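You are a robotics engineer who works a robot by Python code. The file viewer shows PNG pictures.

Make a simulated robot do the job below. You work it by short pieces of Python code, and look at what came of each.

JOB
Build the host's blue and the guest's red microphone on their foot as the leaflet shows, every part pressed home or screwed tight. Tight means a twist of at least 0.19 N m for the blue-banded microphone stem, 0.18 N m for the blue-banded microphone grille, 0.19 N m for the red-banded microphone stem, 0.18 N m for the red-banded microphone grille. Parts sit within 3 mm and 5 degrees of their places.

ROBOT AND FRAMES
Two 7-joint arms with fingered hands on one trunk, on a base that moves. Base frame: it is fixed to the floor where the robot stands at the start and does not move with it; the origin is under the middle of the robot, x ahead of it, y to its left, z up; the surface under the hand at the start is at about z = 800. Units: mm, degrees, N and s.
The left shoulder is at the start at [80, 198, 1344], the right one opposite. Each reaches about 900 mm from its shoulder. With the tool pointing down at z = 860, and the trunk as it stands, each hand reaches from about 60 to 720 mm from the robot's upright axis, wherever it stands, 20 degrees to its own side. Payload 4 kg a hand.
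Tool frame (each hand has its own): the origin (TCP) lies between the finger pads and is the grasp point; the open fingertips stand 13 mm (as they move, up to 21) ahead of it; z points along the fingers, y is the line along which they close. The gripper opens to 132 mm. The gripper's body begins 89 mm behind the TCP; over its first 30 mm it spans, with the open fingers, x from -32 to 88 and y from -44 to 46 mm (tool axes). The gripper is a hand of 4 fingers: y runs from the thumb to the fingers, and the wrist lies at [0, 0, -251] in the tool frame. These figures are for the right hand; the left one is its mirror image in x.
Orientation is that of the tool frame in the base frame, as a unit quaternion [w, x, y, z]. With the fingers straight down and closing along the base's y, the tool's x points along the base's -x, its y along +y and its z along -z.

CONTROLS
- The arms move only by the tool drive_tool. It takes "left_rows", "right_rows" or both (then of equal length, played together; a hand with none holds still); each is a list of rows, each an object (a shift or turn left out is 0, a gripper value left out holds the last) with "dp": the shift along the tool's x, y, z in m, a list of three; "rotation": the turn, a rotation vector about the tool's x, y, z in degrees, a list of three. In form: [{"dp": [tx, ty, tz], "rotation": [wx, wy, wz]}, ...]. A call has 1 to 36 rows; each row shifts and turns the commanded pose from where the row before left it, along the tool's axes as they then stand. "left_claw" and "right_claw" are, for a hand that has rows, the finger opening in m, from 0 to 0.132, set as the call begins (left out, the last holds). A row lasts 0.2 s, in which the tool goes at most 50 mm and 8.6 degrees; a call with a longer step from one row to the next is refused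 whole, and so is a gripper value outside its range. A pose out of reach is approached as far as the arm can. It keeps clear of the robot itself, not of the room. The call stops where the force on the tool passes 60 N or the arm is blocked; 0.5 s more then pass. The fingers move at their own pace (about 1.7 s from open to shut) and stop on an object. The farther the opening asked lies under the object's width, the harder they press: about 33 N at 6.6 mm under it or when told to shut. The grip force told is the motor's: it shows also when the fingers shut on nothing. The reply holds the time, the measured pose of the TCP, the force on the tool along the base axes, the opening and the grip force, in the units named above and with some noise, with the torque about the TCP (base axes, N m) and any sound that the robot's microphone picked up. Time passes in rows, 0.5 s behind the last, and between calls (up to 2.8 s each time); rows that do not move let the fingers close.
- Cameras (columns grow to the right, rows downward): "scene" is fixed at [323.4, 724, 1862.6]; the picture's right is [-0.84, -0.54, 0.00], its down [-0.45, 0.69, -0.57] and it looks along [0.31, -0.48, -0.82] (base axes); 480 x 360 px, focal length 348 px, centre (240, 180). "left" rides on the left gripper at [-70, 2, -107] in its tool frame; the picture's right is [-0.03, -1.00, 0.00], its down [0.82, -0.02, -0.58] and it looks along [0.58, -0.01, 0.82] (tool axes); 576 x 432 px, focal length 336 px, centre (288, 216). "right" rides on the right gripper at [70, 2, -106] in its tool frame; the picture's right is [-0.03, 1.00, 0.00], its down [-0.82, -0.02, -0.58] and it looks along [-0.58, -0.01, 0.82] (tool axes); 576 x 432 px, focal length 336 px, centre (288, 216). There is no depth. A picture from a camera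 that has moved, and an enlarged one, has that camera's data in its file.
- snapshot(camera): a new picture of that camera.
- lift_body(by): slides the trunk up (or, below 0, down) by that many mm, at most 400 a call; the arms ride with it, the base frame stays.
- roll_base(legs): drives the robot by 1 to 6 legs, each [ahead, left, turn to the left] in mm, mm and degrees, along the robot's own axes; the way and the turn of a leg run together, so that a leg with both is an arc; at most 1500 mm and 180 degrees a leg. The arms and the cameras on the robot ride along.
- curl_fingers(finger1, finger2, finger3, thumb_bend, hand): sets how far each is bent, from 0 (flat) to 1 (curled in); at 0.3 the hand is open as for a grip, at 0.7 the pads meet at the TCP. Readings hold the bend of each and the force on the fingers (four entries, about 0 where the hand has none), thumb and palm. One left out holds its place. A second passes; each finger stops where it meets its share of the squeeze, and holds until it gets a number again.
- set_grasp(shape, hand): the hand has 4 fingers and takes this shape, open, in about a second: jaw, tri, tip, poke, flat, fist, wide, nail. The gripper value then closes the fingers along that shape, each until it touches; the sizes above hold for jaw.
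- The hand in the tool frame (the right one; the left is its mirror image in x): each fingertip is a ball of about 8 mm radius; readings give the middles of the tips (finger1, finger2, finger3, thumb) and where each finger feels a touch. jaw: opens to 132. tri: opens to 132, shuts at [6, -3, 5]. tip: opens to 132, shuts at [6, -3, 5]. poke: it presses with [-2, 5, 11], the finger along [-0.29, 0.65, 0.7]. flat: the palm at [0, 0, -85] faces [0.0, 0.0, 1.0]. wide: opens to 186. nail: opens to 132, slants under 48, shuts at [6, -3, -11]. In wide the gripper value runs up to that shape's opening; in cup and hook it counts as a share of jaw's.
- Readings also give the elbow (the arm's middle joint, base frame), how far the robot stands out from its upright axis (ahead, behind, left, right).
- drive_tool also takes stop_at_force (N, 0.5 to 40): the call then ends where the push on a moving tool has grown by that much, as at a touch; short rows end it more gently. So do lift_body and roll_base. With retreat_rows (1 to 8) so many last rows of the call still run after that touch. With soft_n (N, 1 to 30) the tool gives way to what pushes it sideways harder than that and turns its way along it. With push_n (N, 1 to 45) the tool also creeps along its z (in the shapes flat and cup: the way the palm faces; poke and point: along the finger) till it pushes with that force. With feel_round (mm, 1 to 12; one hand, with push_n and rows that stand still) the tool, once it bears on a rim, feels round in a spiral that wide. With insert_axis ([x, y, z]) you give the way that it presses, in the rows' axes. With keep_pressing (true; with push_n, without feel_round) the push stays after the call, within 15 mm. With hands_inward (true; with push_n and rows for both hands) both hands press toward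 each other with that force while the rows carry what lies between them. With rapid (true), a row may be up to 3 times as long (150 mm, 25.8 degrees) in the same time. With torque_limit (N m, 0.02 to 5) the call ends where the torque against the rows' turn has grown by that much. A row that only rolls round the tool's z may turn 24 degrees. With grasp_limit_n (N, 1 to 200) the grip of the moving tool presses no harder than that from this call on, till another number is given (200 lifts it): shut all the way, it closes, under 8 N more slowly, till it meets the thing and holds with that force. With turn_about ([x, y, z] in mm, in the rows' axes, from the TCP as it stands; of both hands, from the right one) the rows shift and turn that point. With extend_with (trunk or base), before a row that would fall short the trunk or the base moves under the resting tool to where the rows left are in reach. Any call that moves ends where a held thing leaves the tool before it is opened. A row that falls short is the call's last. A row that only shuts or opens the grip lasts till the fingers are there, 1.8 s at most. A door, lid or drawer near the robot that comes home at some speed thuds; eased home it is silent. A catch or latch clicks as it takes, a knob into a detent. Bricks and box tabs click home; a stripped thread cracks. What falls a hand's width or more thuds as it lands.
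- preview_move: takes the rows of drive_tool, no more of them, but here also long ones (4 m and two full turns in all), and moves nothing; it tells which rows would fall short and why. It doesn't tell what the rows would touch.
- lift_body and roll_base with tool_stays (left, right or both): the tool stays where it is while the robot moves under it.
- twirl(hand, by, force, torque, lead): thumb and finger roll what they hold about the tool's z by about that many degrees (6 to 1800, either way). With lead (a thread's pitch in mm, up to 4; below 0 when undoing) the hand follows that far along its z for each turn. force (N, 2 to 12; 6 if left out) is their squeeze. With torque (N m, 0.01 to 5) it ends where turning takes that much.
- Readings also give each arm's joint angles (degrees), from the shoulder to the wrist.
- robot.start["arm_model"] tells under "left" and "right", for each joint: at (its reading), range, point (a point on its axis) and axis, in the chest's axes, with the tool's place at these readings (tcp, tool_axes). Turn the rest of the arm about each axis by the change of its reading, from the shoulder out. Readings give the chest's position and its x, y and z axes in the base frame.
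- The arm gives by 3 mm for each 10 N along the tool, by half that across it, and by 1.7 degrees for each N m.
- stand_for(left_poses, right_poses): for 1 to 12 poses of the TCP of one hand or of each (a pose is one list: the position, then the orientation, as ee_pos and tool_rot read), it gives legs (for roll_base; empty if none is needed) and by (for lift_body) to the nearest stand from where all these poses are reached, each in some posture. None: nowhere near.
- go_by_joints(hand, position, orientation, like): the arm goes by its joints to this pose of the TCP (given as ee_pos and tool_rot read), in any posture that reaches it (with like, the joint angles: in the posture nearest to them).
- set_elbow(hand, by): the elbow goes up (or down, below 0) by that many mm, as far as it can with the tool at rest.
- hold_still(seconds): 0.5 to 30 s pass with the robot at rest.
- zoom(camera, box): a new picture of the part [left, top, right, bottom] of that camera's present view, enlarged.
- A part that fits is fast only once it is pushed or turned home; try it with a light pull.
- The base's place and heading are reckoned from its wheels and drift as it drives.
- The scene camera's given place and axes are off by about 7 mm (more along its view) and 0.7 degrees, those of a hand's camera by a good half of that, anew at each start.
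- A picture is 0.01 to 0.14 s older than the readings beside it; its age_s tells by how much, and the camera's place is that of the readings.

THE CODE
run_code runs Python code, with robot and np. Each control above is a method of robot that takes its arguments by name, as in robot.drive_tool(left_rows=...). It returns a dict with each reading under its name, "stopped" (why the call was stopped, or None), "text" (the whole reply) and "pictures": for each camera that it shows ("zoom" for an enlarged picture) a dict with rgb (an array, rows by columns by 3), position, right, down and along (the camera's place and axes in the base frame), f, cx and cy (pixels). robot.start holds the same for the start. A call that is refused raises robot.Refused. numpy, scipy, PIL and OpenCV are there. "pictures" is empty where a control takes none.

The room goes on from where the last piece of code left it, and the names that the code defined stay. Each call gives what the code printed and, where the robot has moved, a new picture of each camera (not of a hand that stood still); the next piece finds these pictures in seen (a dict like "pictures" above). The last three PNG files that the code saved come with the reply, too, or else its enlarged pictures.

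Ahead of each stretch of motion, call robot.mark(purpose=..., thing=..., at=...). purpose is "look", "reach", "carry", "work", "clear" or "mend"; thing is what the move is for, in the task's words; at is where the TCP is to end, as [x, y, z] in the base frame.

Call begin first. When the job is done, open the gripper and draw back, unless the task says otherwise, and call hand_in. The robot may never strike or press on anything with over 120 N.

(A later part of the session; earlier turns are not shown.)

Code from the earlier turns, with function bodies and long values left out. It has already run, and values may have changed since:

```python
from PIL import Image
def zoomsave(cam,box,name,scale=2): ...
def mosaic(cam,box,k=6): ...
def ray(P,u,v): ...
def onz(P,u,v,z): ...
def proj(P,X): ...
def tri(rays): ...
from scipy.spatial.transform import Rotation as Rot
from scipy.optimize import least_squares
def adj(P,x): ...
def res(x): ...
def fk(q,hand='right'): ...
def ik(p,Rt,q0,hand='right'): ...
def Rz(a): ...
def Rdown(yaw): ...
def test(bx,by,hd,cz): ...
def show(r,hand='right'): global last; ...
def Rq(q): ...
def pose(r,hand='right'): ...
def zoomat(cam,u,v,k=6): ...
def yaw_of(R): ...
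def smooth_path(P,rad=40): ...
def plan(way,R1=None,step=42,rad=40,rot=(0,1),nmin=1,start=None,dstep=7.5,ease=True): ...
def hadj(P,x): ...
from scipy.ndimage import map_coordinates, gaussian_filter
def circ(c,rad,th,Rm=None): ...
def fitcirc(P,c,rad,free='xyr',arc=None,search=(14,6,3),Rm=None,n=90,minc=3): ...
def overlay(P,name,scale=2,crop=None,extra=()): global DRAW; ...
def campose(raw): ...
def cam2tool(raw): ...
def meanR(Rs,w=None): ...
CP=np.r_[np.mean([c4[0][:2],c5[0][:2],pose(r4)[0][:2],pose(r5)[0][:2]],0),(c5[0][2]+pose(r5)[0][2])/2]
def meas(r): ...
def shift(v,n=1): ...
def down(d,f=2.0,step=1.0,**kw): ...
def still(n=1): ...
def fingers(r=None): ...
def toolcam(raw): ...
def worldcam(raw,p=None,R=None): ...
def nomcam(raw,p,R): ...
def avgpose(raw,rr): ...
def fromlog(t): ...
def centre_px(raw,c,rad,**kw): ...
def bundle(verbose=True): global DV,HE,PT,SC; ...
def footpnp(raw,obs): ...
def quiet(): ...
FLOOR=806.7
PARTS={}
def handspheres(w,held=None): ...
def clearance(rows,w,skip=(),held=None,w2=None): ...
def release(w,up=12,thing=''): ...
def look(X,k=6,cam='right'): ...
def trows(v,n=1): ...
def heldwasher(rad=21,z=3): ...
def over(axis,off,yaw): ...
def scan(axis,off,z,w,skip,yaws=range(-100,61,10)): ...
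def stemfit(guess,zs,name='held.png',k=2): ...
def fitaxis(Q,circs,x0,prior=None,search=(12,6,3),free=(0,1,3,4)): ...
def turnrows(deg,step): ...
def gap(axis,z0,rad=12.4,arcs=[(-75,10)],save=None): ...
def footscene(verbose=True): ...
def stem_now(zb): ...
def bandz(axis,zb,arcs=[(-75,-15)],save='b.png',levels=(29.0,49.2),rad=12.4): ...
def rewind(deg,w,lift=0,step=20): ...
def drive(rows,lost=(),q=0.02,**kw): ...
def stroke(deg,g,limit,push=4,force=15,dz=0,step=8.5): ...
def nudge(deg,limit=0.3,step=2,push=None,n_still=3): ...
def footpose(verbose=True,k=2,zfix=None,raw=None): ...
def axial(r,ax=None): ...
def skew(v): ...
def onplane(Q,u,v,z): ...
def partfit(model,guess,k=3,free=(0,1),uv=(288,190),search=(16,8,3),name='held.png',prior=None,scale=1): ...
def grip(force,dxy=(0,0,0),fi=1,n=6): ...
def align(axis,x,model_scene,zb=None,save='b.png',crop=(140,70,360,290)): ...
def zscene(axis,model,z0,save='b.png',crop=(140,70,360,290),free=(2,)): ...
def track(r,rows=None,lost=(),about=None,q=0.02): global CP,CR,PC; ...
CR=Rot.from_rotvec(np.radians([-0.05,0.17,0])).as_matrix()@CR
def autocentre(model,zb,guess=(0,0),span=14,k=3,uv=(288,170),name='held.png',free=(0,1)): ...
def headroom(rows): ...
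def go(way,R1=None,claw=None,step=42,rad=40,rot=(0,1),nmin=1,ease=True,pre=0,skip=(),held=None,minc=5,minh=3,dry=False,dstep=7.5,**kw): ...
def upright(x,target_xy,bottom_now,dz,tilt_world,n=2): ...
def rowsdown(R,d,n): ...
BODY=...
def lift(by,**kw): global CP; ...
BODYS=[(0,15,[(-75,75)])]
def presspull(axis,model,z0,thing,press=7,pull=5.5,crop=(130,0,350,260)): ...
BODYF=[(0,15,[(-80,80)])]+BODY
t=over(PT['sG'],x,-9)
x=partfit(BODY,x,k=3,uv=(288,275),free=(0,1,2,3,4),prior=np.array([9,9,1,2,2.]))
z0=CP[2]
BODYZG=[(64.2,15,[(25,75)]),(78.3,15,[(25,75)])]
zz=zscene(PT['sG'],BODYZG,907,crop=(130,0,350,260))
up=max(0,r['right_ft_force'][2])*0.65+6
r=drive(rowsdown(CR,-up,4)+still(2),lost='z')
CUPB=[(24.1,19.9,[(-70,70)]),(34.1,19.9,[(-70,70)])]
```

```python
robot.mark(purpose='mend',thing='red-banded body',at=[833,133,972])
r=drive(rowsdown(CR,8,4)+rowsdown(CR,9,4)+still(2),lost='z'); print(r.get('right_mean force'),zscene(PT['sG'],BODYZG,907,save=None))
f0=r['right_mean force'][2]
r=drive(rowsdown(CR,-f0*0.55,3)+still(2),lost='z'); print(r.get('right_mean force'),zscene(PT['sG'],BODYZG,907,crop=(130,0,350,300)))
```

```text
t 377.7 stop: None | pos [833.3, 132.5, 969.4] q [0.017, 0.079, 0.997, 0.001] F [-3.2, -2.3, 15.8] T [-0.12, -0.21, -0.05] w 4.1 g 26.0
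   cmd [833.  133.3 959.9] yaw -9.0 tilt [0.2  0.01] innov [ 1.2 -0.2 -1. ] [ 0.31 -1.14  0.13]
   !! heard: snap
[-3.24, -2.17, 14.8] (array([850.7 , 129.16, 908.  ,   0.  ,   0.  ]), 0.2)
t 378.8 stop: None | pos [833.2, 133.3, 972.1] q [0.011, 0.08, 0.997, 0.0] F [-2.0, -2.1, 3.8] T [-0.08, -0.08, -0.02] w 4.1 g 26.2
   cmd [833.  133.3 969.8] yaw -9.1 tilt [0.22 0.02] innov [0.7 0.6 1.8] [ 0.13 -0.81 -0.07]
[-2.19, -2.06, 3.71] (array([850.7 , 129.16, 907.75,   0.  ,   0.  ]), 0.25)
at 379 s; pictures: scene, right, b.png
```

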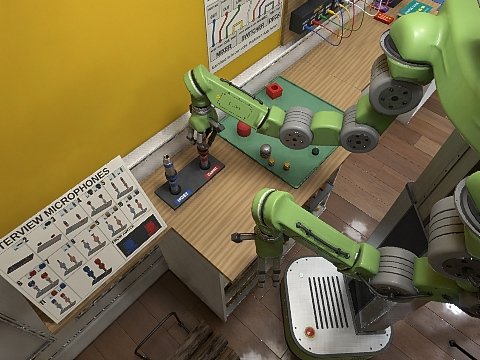

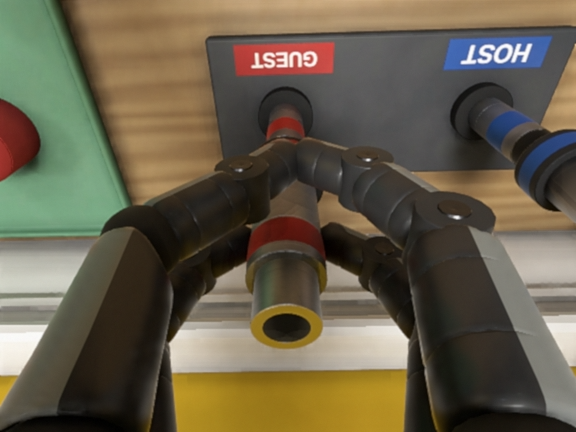

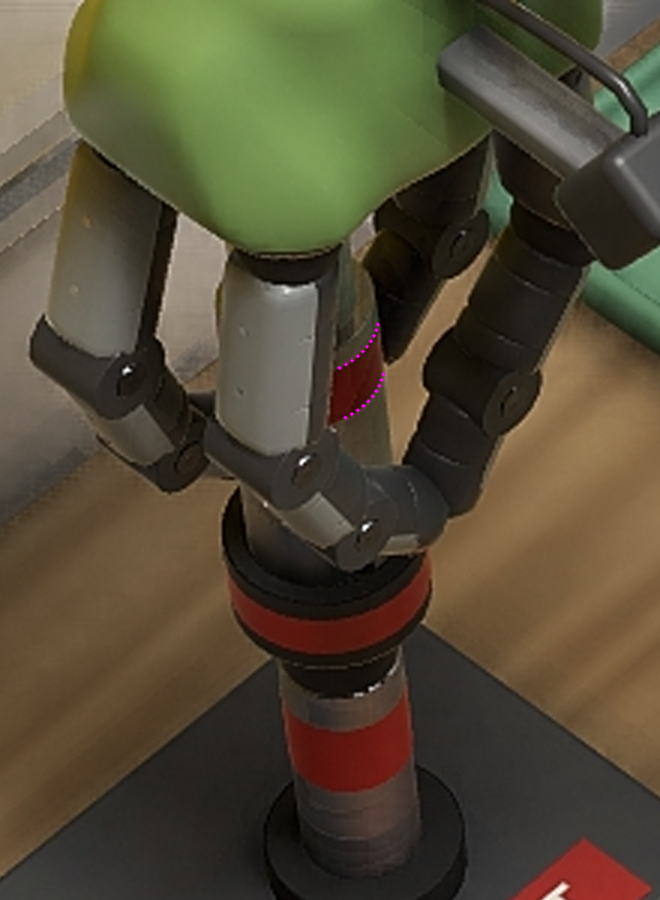

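```python
r=drive(rowsdown(CR,-4,2)+still(2),lost='z'); zz=zscene(PT['sG'],BODYZG,907,save=None); print(r.get('right_mean force'),zz)
assert 'pop' not in r['text']
PARTS['G']=[*PT['sG'][:2],15,1011.3]
robot.mark(purpose='clear',thing='red-banded body',at=[833,133,1040])
r=drive(still(2),right_claw=0.05,lost='r')
for k in('cubeB','cubeR'):
    if k=='cubeB': d=PT['cubeB_c1']-PT['cubeB_c2']
    else: d=PT['cubeR_c1']-PT['cubeR_c2']
    print(k,PT[k].round(1),np.linalg.norm(d).round(1),np.degrees(np.arctan2(d[1],d[0])).round(1))
d=PT['sH']-PT['sG']; print('foot',np.degrees(np.arctan2(d[1],d[0]))-90)
quiet()
```

```text
t 379.7 stop: None | pos [834.3, 133.2, 973.1] q [0.007, 0.078, 0.997, 0.0] F [-0.1, -1.8, -3.5] T [-0.01, 0.09, -0.04] w 4.1 g 25.7
   cmd [833.  133.3 975.2] yaw -9.1 tilt [0.23 0.01] innov [1.3 0.4 1.4] [-0.08 -0.58  0.1 ]
[-0.23, -0.95, -2.93] (array([850.7 , 129.16, 907.52,   0.  ,   0.  ]), 0.24)
t 380.9 stop: None | pos [834.2, 133.7, 973.6] q [0.008, 0.078, 0.997, 0.001] F [-0.5, -0.3, 0.4] T [0.0, 0.01, -0.02] w 50.0 g 0.1
   cmd [833.2 133.3 973.8] yaw -8.9 tilt [0.92 0.04] innov [ 1.2  0.4 -1.6] [ 0.03 -0.7   0.11]
cubeB [ 618.2 -181.8  846.3] 51.5 -2.7
cubeR [ 833.7 -368.5  846.3] 50.6 -23.2
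foot -8.89239078083034
at 381 s; pictures: scene, right, q.png
```

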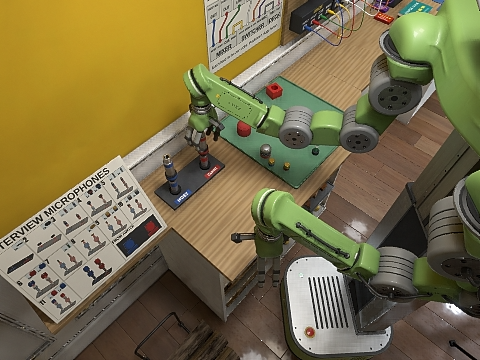

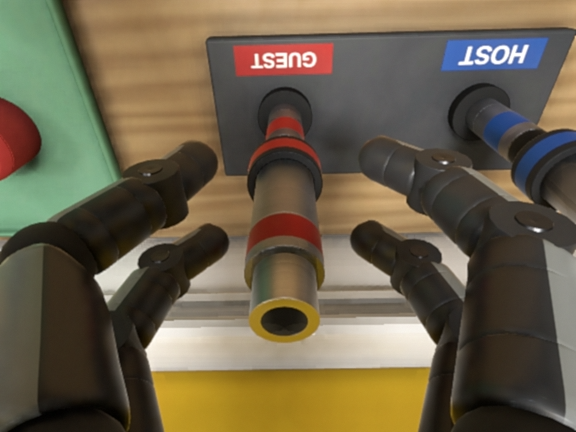

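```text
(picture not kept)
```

```python
PARTS['cellA'][2]=PARTS['cellB'][2]=9
scan(PARTS['cubeB'],(0,0),839,64,('cubeB',),(-93,-3)); scan(PARTS['cubeR'],(0,0),839,64,('cubeR',),(-113,-23))
t=PARTS['cubeB']
robot.mark(purpose='reach',thing='blue cube',at=[t[0],t[1],839])
r=go([(CP[0],CP[1],1048),(800,-20,1000),(t[0],t[1],915),(t[0],t[1],885)],Rdown(-92.7),claw=65,rad=[22,80,25],rot=(.2,.9),skip=('cubeB',),minh=25)
raw=mosaic('right',[144,72,432,288],k=4); Q=toolcam(raw); DRAW=[]
def cubefit(Q,x0,search=(20,8,3),free=(0,1,3),half=25.0,hole=16.0,edges=(0,1,2,3),span=.85,usehole=True):
    "x=[x,y,ztop,yaw,tx,ty] in the tool frame"
    img=gaussian_filter(Q['rgb'].astype(float),(1,1,0)); x=np.array(x0,float); free=list(free)
    L=[];Tn=[]
    for i in edges:
        Rk=Rz(90*i)
        for s_ in np.linspace(-span,span,14): L.append(Rk@[half,s_*half,0]);Tn.append(Rk@[0,1,0])
    if usehole:
        for a in np.arange(0,6.28,.15): L.append([hole*np.cos(a),hole*np.sin(a),0]);Tn.append([-np.sin(a),np.cos(a),0])
    L=np.array(L);Tn=np.array(Tn)
    def pr(x,L): return proj(Q,x[:3]+L@(Rot.from_rotvec(np.radians([x[4],x[5],0])).as_matrix()@Rz(x[3])).T)
    for S in search:
        uv=pr(x,L); t=pr(x,L+Tn*.1)-uv; nn=np.stack([t[:,1],-t[:,0]],1); nn/=np.linalg.norm(nn,axis=1)[:,None]
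        s_=np.arange(-S,S+.01,.25); G=uv[:,None]+s_[None,:,None]*nn[:,None]
        prof=np.stack([map_coordinates(img[...,k],[G[...,1]-.5,G[...,0]-.5],order=1,mode='nearest') for k in range(3)],-1)
        g=np.linalg.norm(np.gradient(prof,axis=1),axis=2); j=(g*np.exp(-.5*(s_/(S*.9))**2)).argmax(1); E=G[np.arange(len(L)),j]
        def f(v):
            y=x.copy();y[free]=v; return ((pr(y,L)-E)*nn).sum(1)
        s=least_squares(f,x[free],loss='cauchy'); x[free]=s.x
    DRAW.append((Q,pr(x,L))); print('   cube',x.round(2),np.median(np.abs(s.fun)).round(2)); return x
xc=cubefit(Q,[0,0,CP[2]-846.7,0,0,0],search=(30,10,4))
a,e=fitcirc(Q,xc[:3],16,free='r',search=(8,4,2)); print(a,e)
overlay(Q,'a.png',1)
```

```text
[(-93, 18, 'cellB'), (-3, 0, 'foamB')]
[(-113, -3, 'wall'), (-23, 25, 'wall')]
   clearance [('G', 6.7, 4), ('foamB', 35.2, 17), ('cellB', 37.3, 17), ('grilleB', 38.3, 17)]
   headroom 53 far 505
t 385.0 stop: None | pos [617.8, -183.6, 885.4] q [-0.001, 0.723, 0.69, -0.001] F [0.1, 0.1, -0.1] T [0.01, 0.0, -0.01] w 64.6 g 0.1
   cmd [ 618.4 -182.4  885.5] yaw -92.6 tilt [-0.1  -0.03] innov [-0.4 -1.8  0.4] [0.   0.16 0.02]
   cube [-0.2   0.54 38.76  3.07  0.    0.  ] 1.08
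[-0.19790122  0.53699915 38.76343021 15.89945484] 0.2956540637791185
at 385 s; pictures: scene, right, a.png
```

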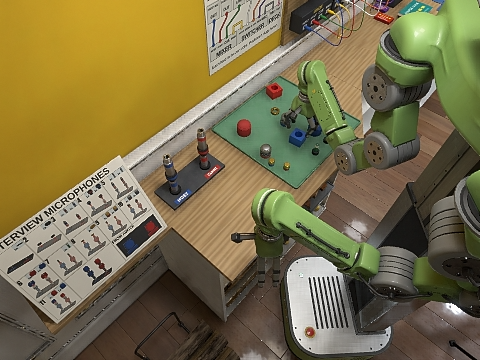

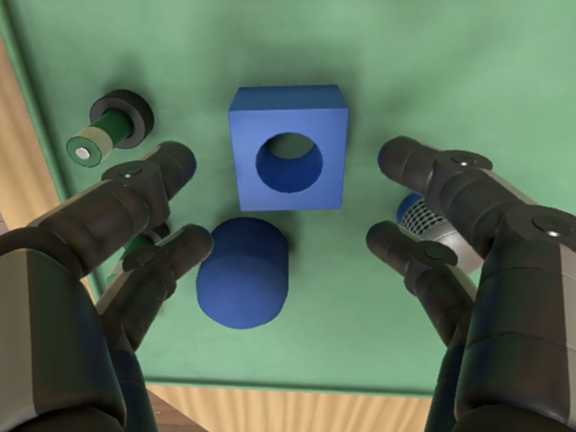

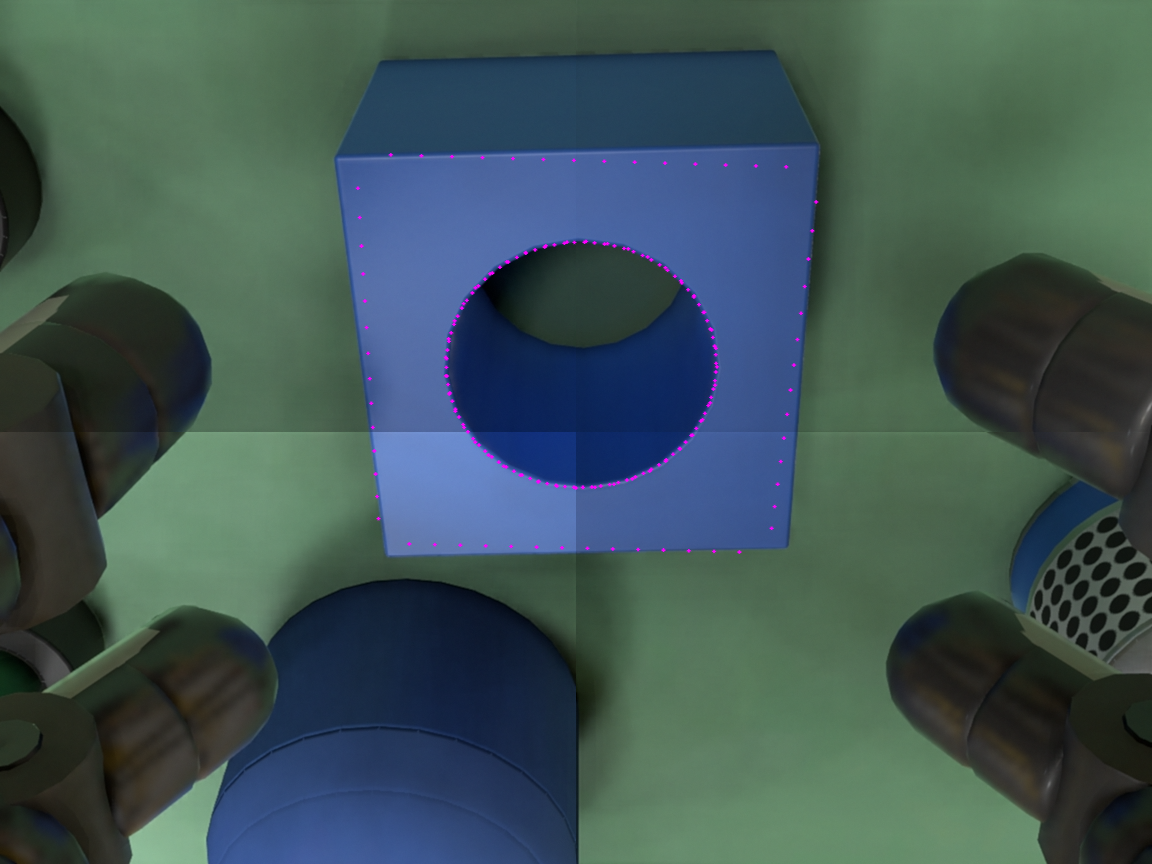

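```python
DRAW=[]
xc=cubefit(Q,[-0.2,0.5,CP[2]-846.7,0,0,0],half=26,hole=15.9,search=(10,5,3))
t=CP+CR@[xc[0],xc[1]*.7,0]
r=go([(t[0],t[1],865),(t[0],t[1],838)],Rdown(yaw_of(CR)-xc[3]),rad=10,step=20,skip=('cubeB',))
r=grip(16)
def heldcube(x0,free=(0,1,2,3)):
    raw=zoomat('right',288,215,2); Q=toolcam(raw); x=cubefit(Q,x0,half=26,hole=15.9,search=(10,5,3),free=free,edges=(0,2),span=.7)
    nb,e=fitcirc(Q,[x[0],x[1],x[2]+40],26,free='x',arc=(-1,1),search=(3,2)) if False else (None,None)
    overlay(Q,'held.png',1.5); return x
xc=heldcube([0,0,CP[2]-846.7-1,0,0,0])
```

```text
cube [-0.13  0.61 38.76 -0.23  0.    0.  ] 0.29
   clearance [('cellB', 17.4, 2), ('grilleB', 22.5, 2), ('foamB', 32.2, 2), ('cellA', 46.5, 2)]
   headroom 133 far 398
t 386.0 stop: None | pos [618.7, -183.3, 838.0] q [0.002, 0.723, 0.691, 0.001] F [-0.4, -0.6, 0.1] T [0.0, 0.01, -0.03] w 65.0 g 0.0
   cmd [ 618.8 -182.7  838. ] yaw -92.4 tilt [ 0.08 -0.05] innov [-0.1 -0.7 -0. ] [-0.09 -0.24 -0.21]
t 389.0 stop: None | pos [618.2, -183.2, 837.6] q [0.003, 0.723, 0.691, 0.001] F [0.4, 0.3, 0.3] T [0.0, 0.03, 0.01] w 47.0 g 16.3
   cmd [ 618.8 -182.7  838. ] yaw -92.4 tilt [ 0.09 -0.05] innov [-0.6 -0.5 -0.4] [-0.12 -0.24 -0.19]
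   tips [[18.3, 30.5, 5.5], [-17.8, 31.0, 5.3], [-18.2, -31.4, 5.2], [17.9, -30.6, 4.4]] ff [14.1, 14.1, 13.4, 0.1, 14.4, 0.0] touch [[18.3, 25.7, 4.9], [-18.3, 25.1, 6.0], [-18.2, -26.0, 4.9], [17.5, -26.0, 4.5]]
   cube [-0.53  0.1  -9.12  0.22  0.    0.  ] 0.21
at 389 s; pictures: scene, right, held.png
```

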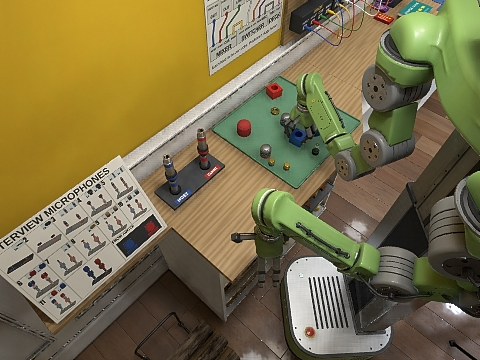

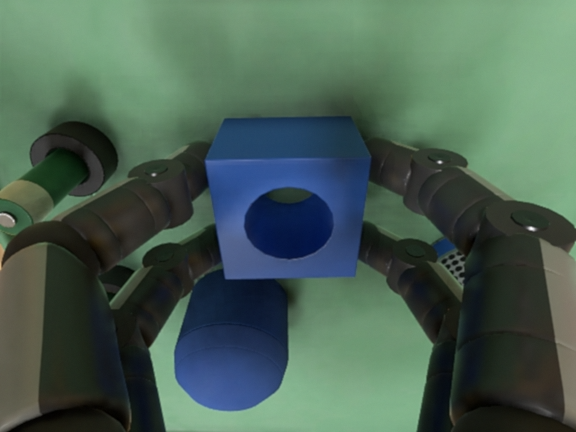

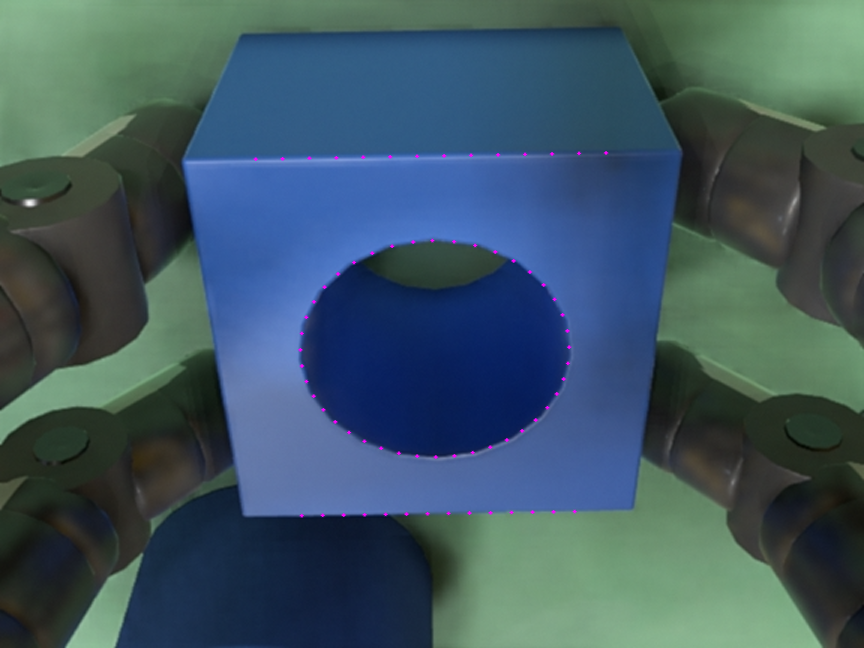

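```python
del PARTS['cubeB']
yawc=-8.9+xc[3]
t=over(PT['sH'],xc,yawc)
robot.mark(purpose='carry',thing='blue cube',at=[*t.round(1),957])
r=go([(CP[0],CP[1],915),(745,70,975),(790,245,1060),(t[0],t[1],1060),(t[0],t[1],1050)],Rdown(yawc),rad=[40,80,45,10],rot=(.12,.75),held=(37,-9,31),minh=25,minc=4)
xc=heldcube(xc)
x=np.array([xc[0],xc[1],xc[2]+40])
H_,S_,b0=align(PT['sH'],x,None,crop=(130,20,350,260))
print('body H',zscene(PT['sH'],[(64.2,15,[(-70,70)]),(78.3,15,[(-70,70)]),(83.7,15,[(-50,50)])],907.3,free=(0,1),save=None))
```

```text
clearance [('H', 17.2, 17), ('cellB', 23.0, 0), ('grilleB', 26.1, 0), ('foamB', 27.0, 0)]
   headroom 48 far 592
t 394.1 stop: None | pos [873.6, 276.0, 1048.3] q [0.0, 0.076, 0.997, 0.001] F [0.4, -0.5, 0.0] T [0.02, -0.02, 0.01] w 47.0 g 16.6
   cmd [ 873.6  277.3 1049.5] yaw -8.7 tilt [-0.02 -0.  ] innov [ 0.2 -1.6 -1.7] [ 0.11 -0.01 -0.04]
   cube [-1.04  0.26 -8.44  0.28  0.    0.  ] 0.24
   vision tool [ 873.64  277.45 1048.92] rot [ 0.02 -0.    0.04] minus cmd [ 0.07  0.1  -0.6 ] n 144 res 0.28
   hand [[875.2, 278.4, 1016.0], [874.5, 277.2, 1018.0], [874.1, 276.8, 1020.0]] free [ 874.7  277.6 1017.4] cmd [ 874.6  277.4 1018. ]
   axis [873.9 277.6]
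body H (array([874.29, 277.54, 907.3 ,   0.  ,   0.  ]), 0.03)
at 394 s; pictures: scene, right, held.png, b.png
```

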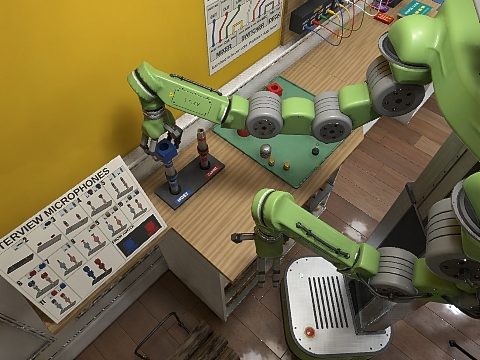

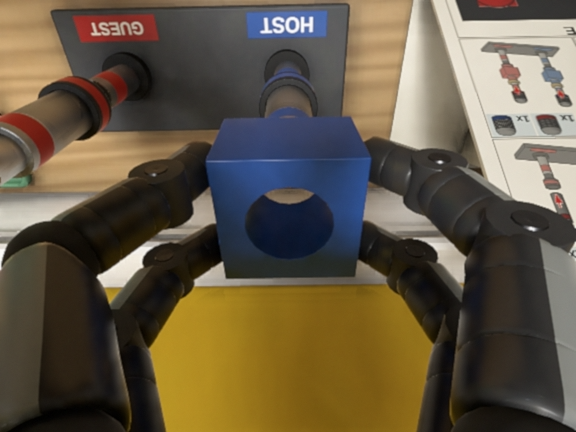

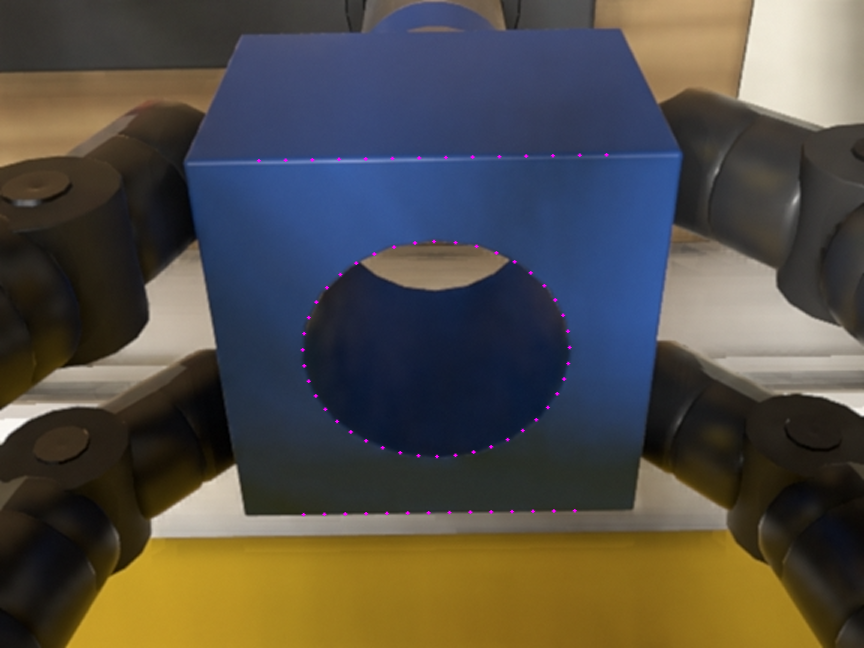

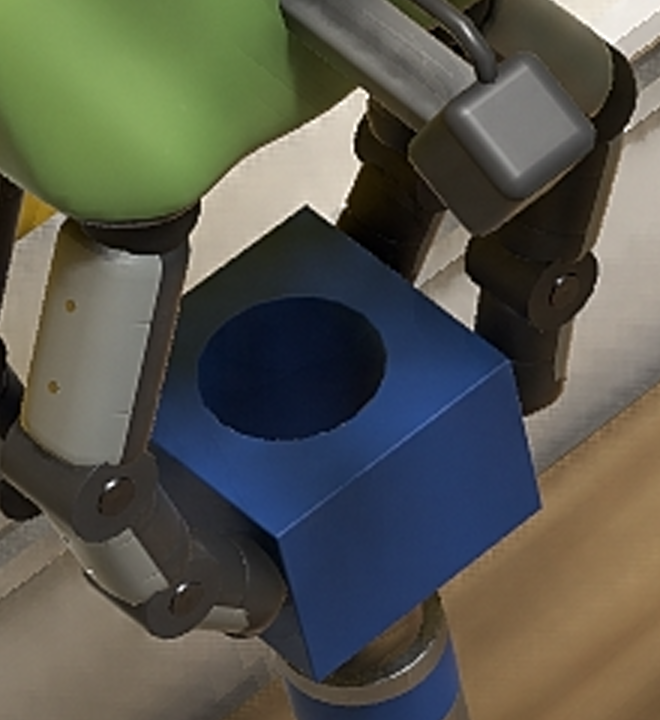

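```python
z0=CP[2]
r=drive(shift([-0.4,0,-5])+rowsdown(CR,15,3)+rowsdown(CR,16,6)+rowsdown(CR,48,10)+rowsdown(CR,13,7),lost='z',stop_at_force=5); fingers(); print('sank',z0-CP[2],'bottom',CP[2]-31.5)
P=look([*PT['sH'][:2],950],6,'scene'); overlay(P,'b.png',2)
```

```text
t 400.3 stop: stopped in row 27 (right hand): the force on the tool changed by as much as was asked; the commanded pose now lies on the row's line, as far along as the tool got | pos [874.4, 276.9, 955.2] q [0.0, 0.076, 0.997, 0.001] F [0.4, -0.5, 0.5] T [0.0, 0.02, -0.02] w 47.0 g 15.9
   cmd [873.4 277.2 955.2] yaw -8.7 tilt [-0.01  0.01] innov [ 1.2 -0.4  2.7] [ 0.12 -0.03 -0.01]
   tips [[18.3, 30.5, 5.5], [-17.8, 31.0, 5.3], [-18.2, -31.4, 5.2], [17.9, -30.6, 4.4]] ff [14.7, 14.1, 13.9, 0.1, 14.8, 0.1] touch [[18.0, 25.6, 4.6], [-17.9, 26.4, 4.7], [-17.7, -26.0, 5.0], [18.0, -26.5, 5.2]]
sank 94.3190960885521 bottom 923.6996514824915
at 400 s; pictures: scene, right, b.png
```

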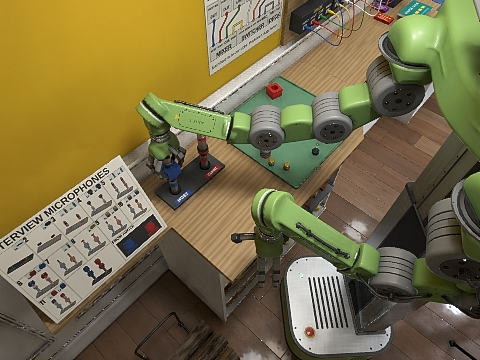

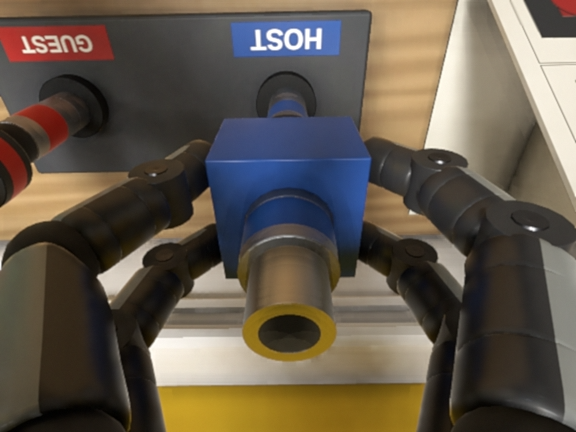

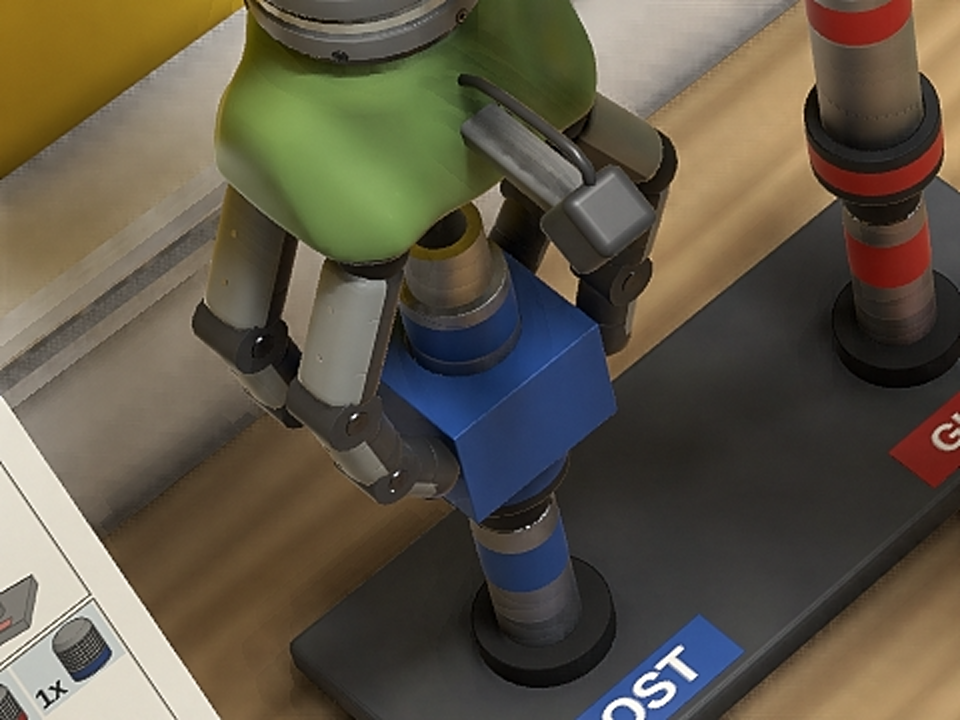

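```python
PARTS['Hc']=[*PT['sH'][:2],30,966]
robot.mark(purpose='clear',thing='blue cube',at=[874,277,1045])
r=drive(still(2),right_claw=0.066)
t=PARTS['cubeR']
robot.mark(purpose='reach',thing='red cube',at=[t[0],t[1],839])
r=go([(CP[0],CP[1],1050),(850,0,1045),(t[0],t[1],940),(t[0],t[1],888)],Rdown(-23.2),rad=[22,110,40],rot=(.3,.9),skip=('cubeR','Hc'),minh=25)
raw=mosaic('right',[144,72,432,288],k=4); Q=toolcam(raw); DRAW=[]
xc=cubefit(Q,[0,0,CP[2]-846.7,0,0,0],half=26,hole=15.9,search=(30,10,4)); overlay(Q,'a.png',0.6)
```

```text
t 401.6 stop: None | pos [872.6, 275.9, 955.9] q [0.0, 0.076, 0.997, 0.001] F [0.4, 0.3, 0.2] T [0.02, -0.01, -0.02] w 65.6 g 0.2
   cmd [873.4 277.2 955.3] yaw -8.7 tilt [-0.01  0.01] innov [-0.8 -1.3  0.7] [ 0.1  -0.02  0.02]
   clearance [('H', 20.3, 2), ('G', 21.3, 7), ('wall', 22.5, 20), ('ringB', 79.7, 20)]
   headroom 103 far 624
t 406.8 stop: None | pos [833.4, -367.8, 887.7] q [0.002, 0.201, 0.98, 0.002] F [-0.1, -0.5, 0.2] T [-0.01, -0.02, -0.01] w 65.6 g 0.2
   cmd [ 833.6 -368.4  887.7] yaw -23.2 tilt [0.04 0.02] innov [-0.3  0.7 -0.3] [ 0.18 -0.27  0.02]
   cube [-0.78 -0.98 41.02  0.93  0.    0.  ] 0.46
at 407 s; pictures: scene, right, a.png
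```

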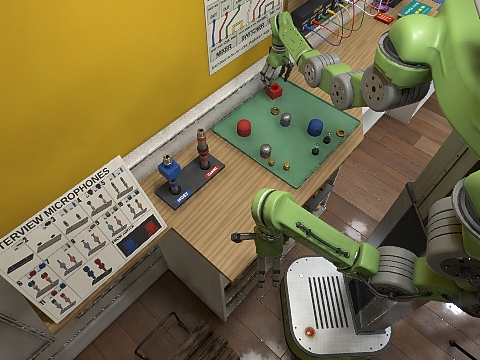

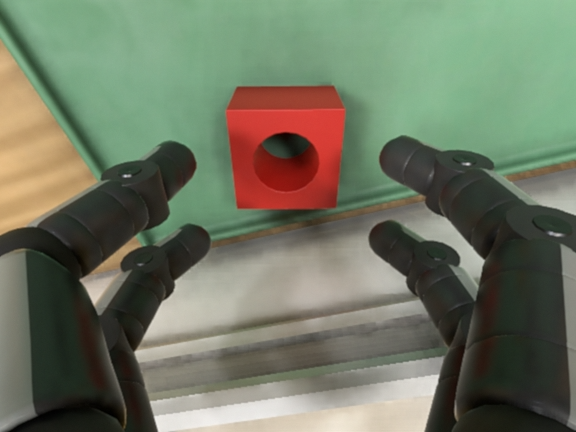

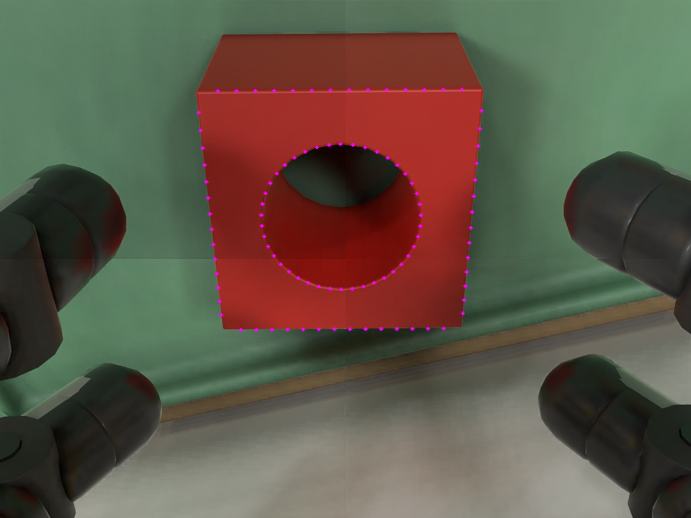

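```python
t=CP+CR@[0,xc[1]*.8,0]
r=go([(t[0],t[1],868),(t[0],t[1],842)],Rdown(yaw_of(CR)-xc[3]),rad=10,step=17,skip=('cubeR',))
r=grip(16); print(r['right_joint angles'],r['chest position'])
xc=heldcube([-0.7,0,CP[2]-846.7-0.5,0,0,0])
assert min(r['right_finger forces'][i] for i in(0,1,2,4))>5
del PARTS['cubeR']
yawc=-8.9+xc[3]; t=over(PT['sG'],xc,yawc); zh=1018+xc[2]+40
robot.mark(purpose='carry',thing='red cube',at=[*t.round(1),961])
r=go([(CP[0],CP[1],930),(848,-20,zh+12),(t[0],t[1],zh+12),(t[0],t[1],zh)],Rdown(yawc),rad=[50,90,12],rot=(.15,.85),held=(37,xc[2],xc[2]+40),minh=25,minc=4)
xc=heldcube(xc)
x=np.array([xc[0],xc[1],xc[2]+40])
H_,S_,b0=align(PT['sG'],x,None,crop=(130,20,350,260))
print('body G',zscene(PT['sG'],[(64.2,15,[(-70,70)]),(78.3,15,[(-70,70)])],907.3,free=(0,1),save=None))
```

```text
clearance [('wall', 22.0, 2), ('ringB', 53.5, 2), ('grilleB', 105.1, 2), ('foamB', 161.6, 2)]
   headroom 346 far 639
t 407.8 stop: None | pos [833.5, -368.4, 839.1] q [0.002, 0.21, 0.978, 0.0] F [0.5, -0.5, 0.7] T [-0.01, 0.05, 0.02] w 65.6 g 0.0
   cmd [ 833.3 -368.9  840.9] yaw -24.1 tilt [0.03 0.03] innov [ 0.2  0.7 -2.9] [-0.05 -0.22 -0.09]
t 410.2 stop: None | pos [833.7, -368.5, 839.5] q [0.002, 0.21, 0.978, -0.001] F [-0.1, 0.2, -0.2] T [-0.02, 0.01, 0.02] w 47.1 g 16.0
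   cmd [ 833.4 -368.9  840.9] yaw -24.1 tilt [0.03 0.03] innov [ 0.4  0.4 -1.4] [-0.19 -0.17 -0.09]
   tips [[17.6, 31.1, 5.0], [-18.4, 30.1, 4.5], [-17.4, -30.5, 5.4], [17.6, -31.6, 5.0]] ff [14.4, 14.4, 14.1, 0.0, 14.8, 0.0] touch [[18.0, 26.1, 4.6], [-18.3, 25.9, 5.3], [-17.8, -26.1, 5.5], [18.2, -26.3, 5.1]]
[72.5, 52.5, 2.8, 28.4, 149.1, 100.3, 46.3] [181.1, 102.8, 1330.6]
   cube [-1.2   0.27 -5.3   0.42  0.    0.  ] 0.26
   clearance [('G', 18.3, 15), ('wall', 22.9, 1), ('ringB', 54.9, 0), ('foamR', 95.9, 7)]
   headroom 78 far 635
t 414.1 stop: None | pos [848.7, 128.0, 1053.3] q [0.0, 0.075, 0.997, -0.001] F [0.8, 0.0, -0.4] T [0.03, -0.01, 0.01] w 47.1 g 15.5
   cmd [ 849.4  128.9 1052.9] yaw -8.5 tilt [0.01 0.  ] innov [-0.8 -1.1  0.6] [-0.11  0.01 -0.12]
   cube [-1.42  0.2  -5.25  0.41  0.    0.  ] 0.23
   vision tool [ 848.58  129.9  1052.59] rot [-0.02  0.03 -0.04] minus cmd [-0.77  0.96 -0.27] n 144 res 0.27
   hand [[850.3, 128.7, 1016.1], [850.0, 130.0, 1018.1], [849.7, 130.8, 1020.1]] free [ 850.   129.9 1017.8] cmd [ 850.8  128.9 1018.1]
   axis [850.7 129.2]
body G (array([850.95, 129.09, 907.3 ,   0.  ,   0.  ]), 0.06)
at 414 s; pictures: scene, right, held.png, b.png
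```

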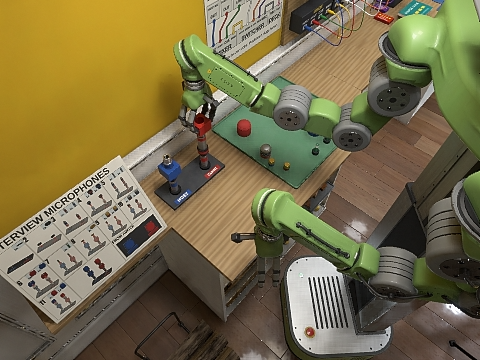

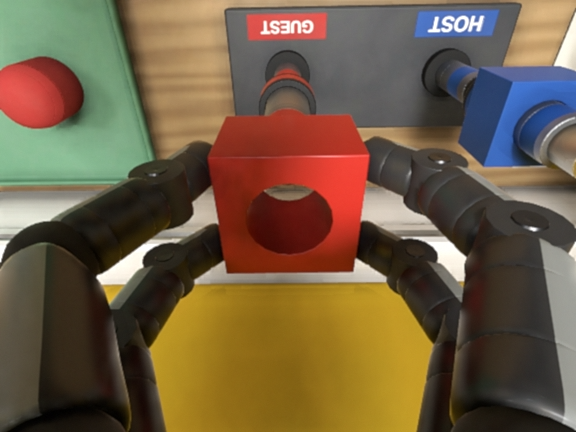

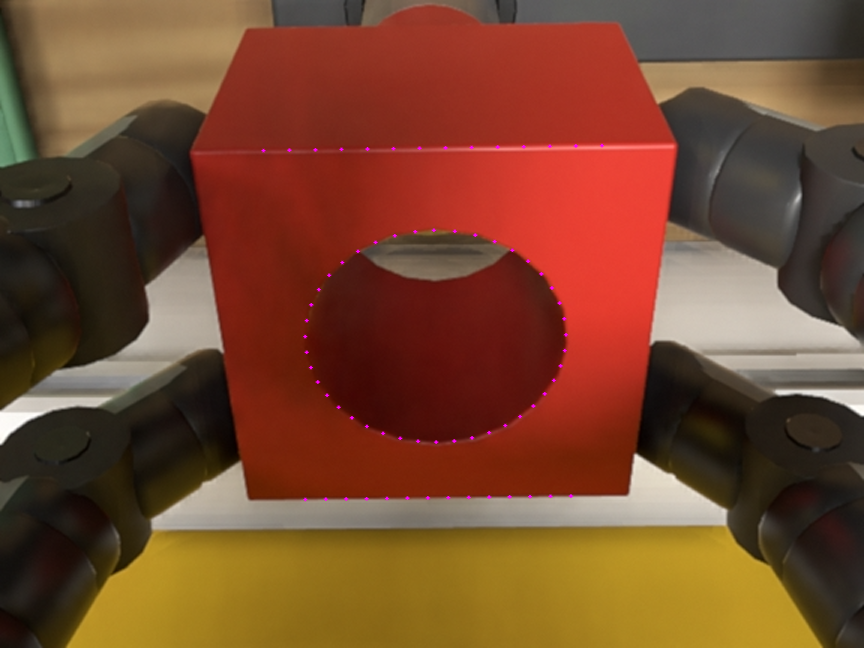

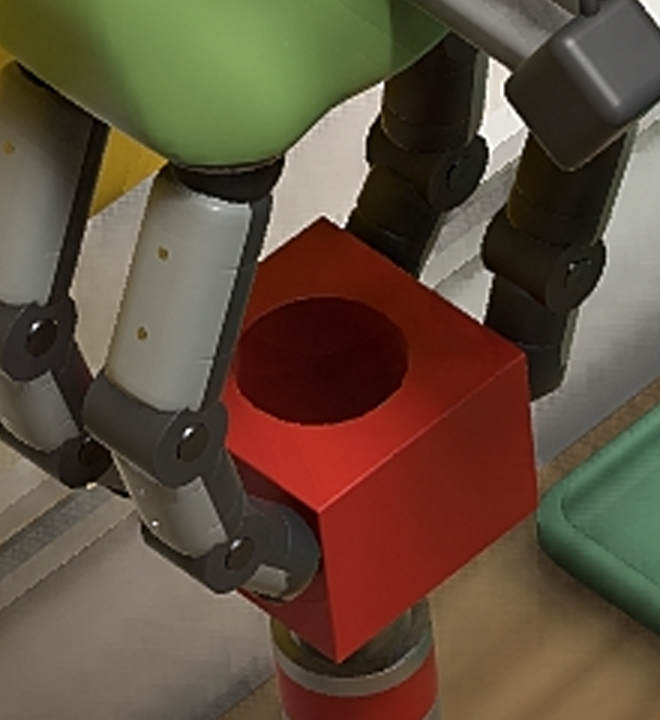

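```python
z0=CP[2]
r=drive(shift([0.7,-0.6,-5])+rowsdown(CR,15,3)+rowsdown(CR,16,6)+rowsdown(CR,48,10)+rowsdown(CR,13,7),lost='z',stop_at_force=5); fingers(); print('sank',z0-CP[2],'bottom',CP[2]-34.7)
P=look([*PT['sG'][:2],950],6,'scene'); overlay(P,'b.png',2)
```

```text
t 419.6 stop: None | pos [849.9, 129.8, 959.2] q [0.001, 0.076, 0.997, 0.0] F [0.0, -0.9, 2.9] T [0.02, 0.03, -0.01] w 47.1 g 15.9
   cmd [850.1 128.4 957.5] yaw -8.5 tilt [0.01 0.  ] innov [-0.2  1.7  1.6] [-0.01 -0.11 -0.24]
   tips [[17.6, 31.1, 5.0], [-18.4, 30.1, 4.5], [-17.4, -30.5, 5.4], [17.6, -31.6, 5.0]] ff [14.0, 14.8, 14.5, 0.0, 15.1, 0.1] touch [[17.7, 26.0, 4.9], [-17.9, 25.8, 5.1], [-17.6, -26.1, 4.4], [17.4, -25.7, 5.0]]
sank 95.39684965215247 bottom 922.7583327236382
at 420 s; pictures: scene, right, b.png
```

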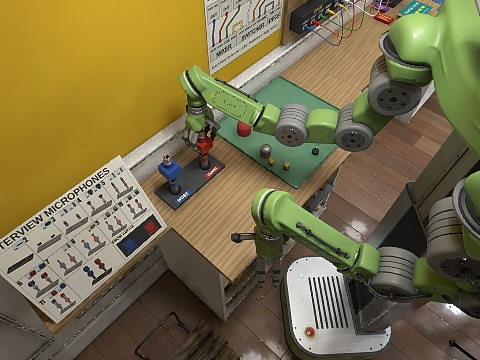

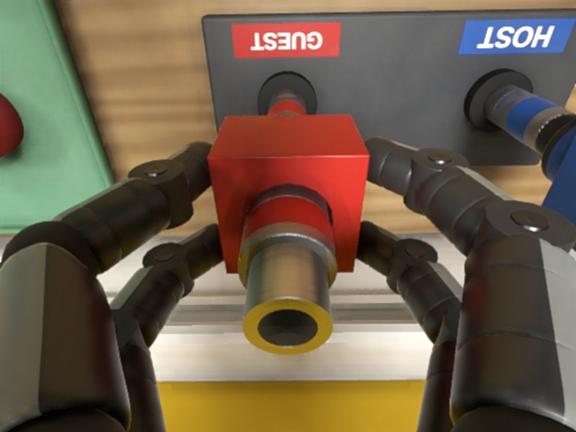

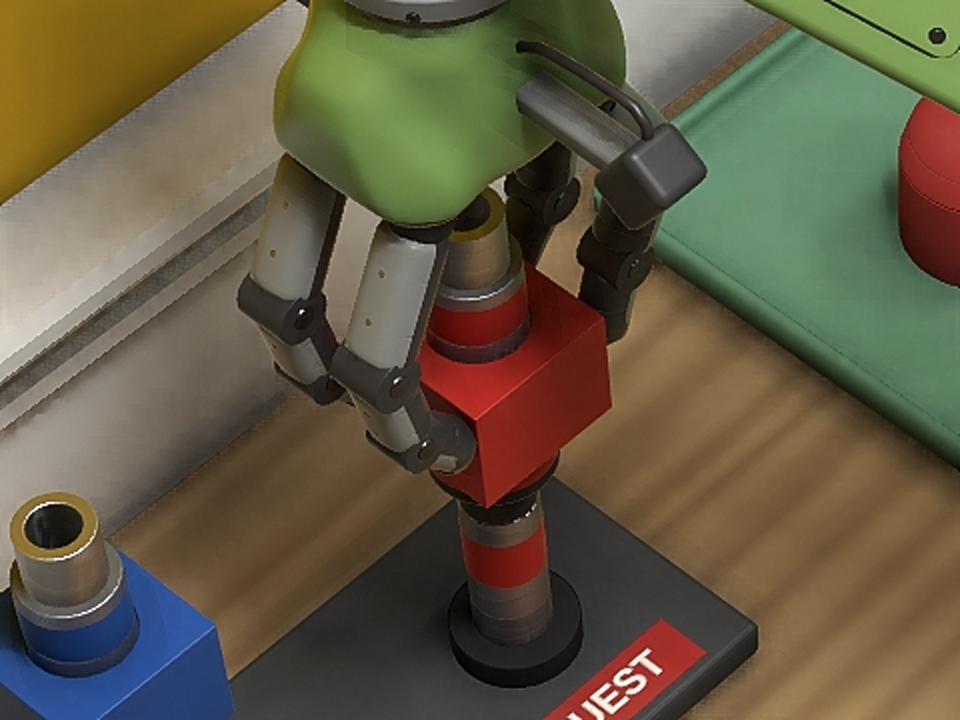

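```python
PARTS['Gc']=[*PT['sG'][:2],30,966]
robot.mark(purpose='clear',thing='red cube',at=[850,129,1040])
r=drive(still(2),right_claw=0.066)
r=lift(80)
LL=mosaic('scene',[40,210,120,270]); LL2=mosaic('scene',[70,190,150,250])
a=Image.fromarray(LL['rgb']).rotate(-33,Image.BICUBIC,expand=True); a.resize((a.width*2,a.height*2),Image.LANCZOS).save('a.png')
a=Image.fromarray(LL2['rgb']).rotate(-33,Image.BICUBIC,expand=True); a.resize((a.width*2,a.height*2),Image.LANCZOS).save('b.png')
```

```text
t 421.0 stop: None | pos [850.9, 129.4, 956.7] q [0.0, 0.076, 0.997, 0.0] F [-0.8, 0.4, 0.0] T [0.0, 0.02, 0.0] w 65.6 g 0.1
   cmd [850.1 128.4 957. ] yaw -8.5 tilt [0.01 0.  ] innov [ 0.8  1.  -0.8] [-0.    0.01 -0.24]
t 422.5 stop: None | pos [849.0, 129.2, 1036.0] q [0.0, 0.076, 0.997, 0.0] F [0.5, 0.1, 0.1] T [-0.01, 0.04, 0.02] w 65.6 g 0.0
   cmd [ 849.9  128.5 1036. ] yaw -8.5 tilt [0.01 0.  ] innov [-1.1  0.8 -1. ] [-0.    0.01 -0.23]
   chest [182.1, 104.0, 1410.7]
at 423 s; pictures: scene, right, left, a.png, b.png
```

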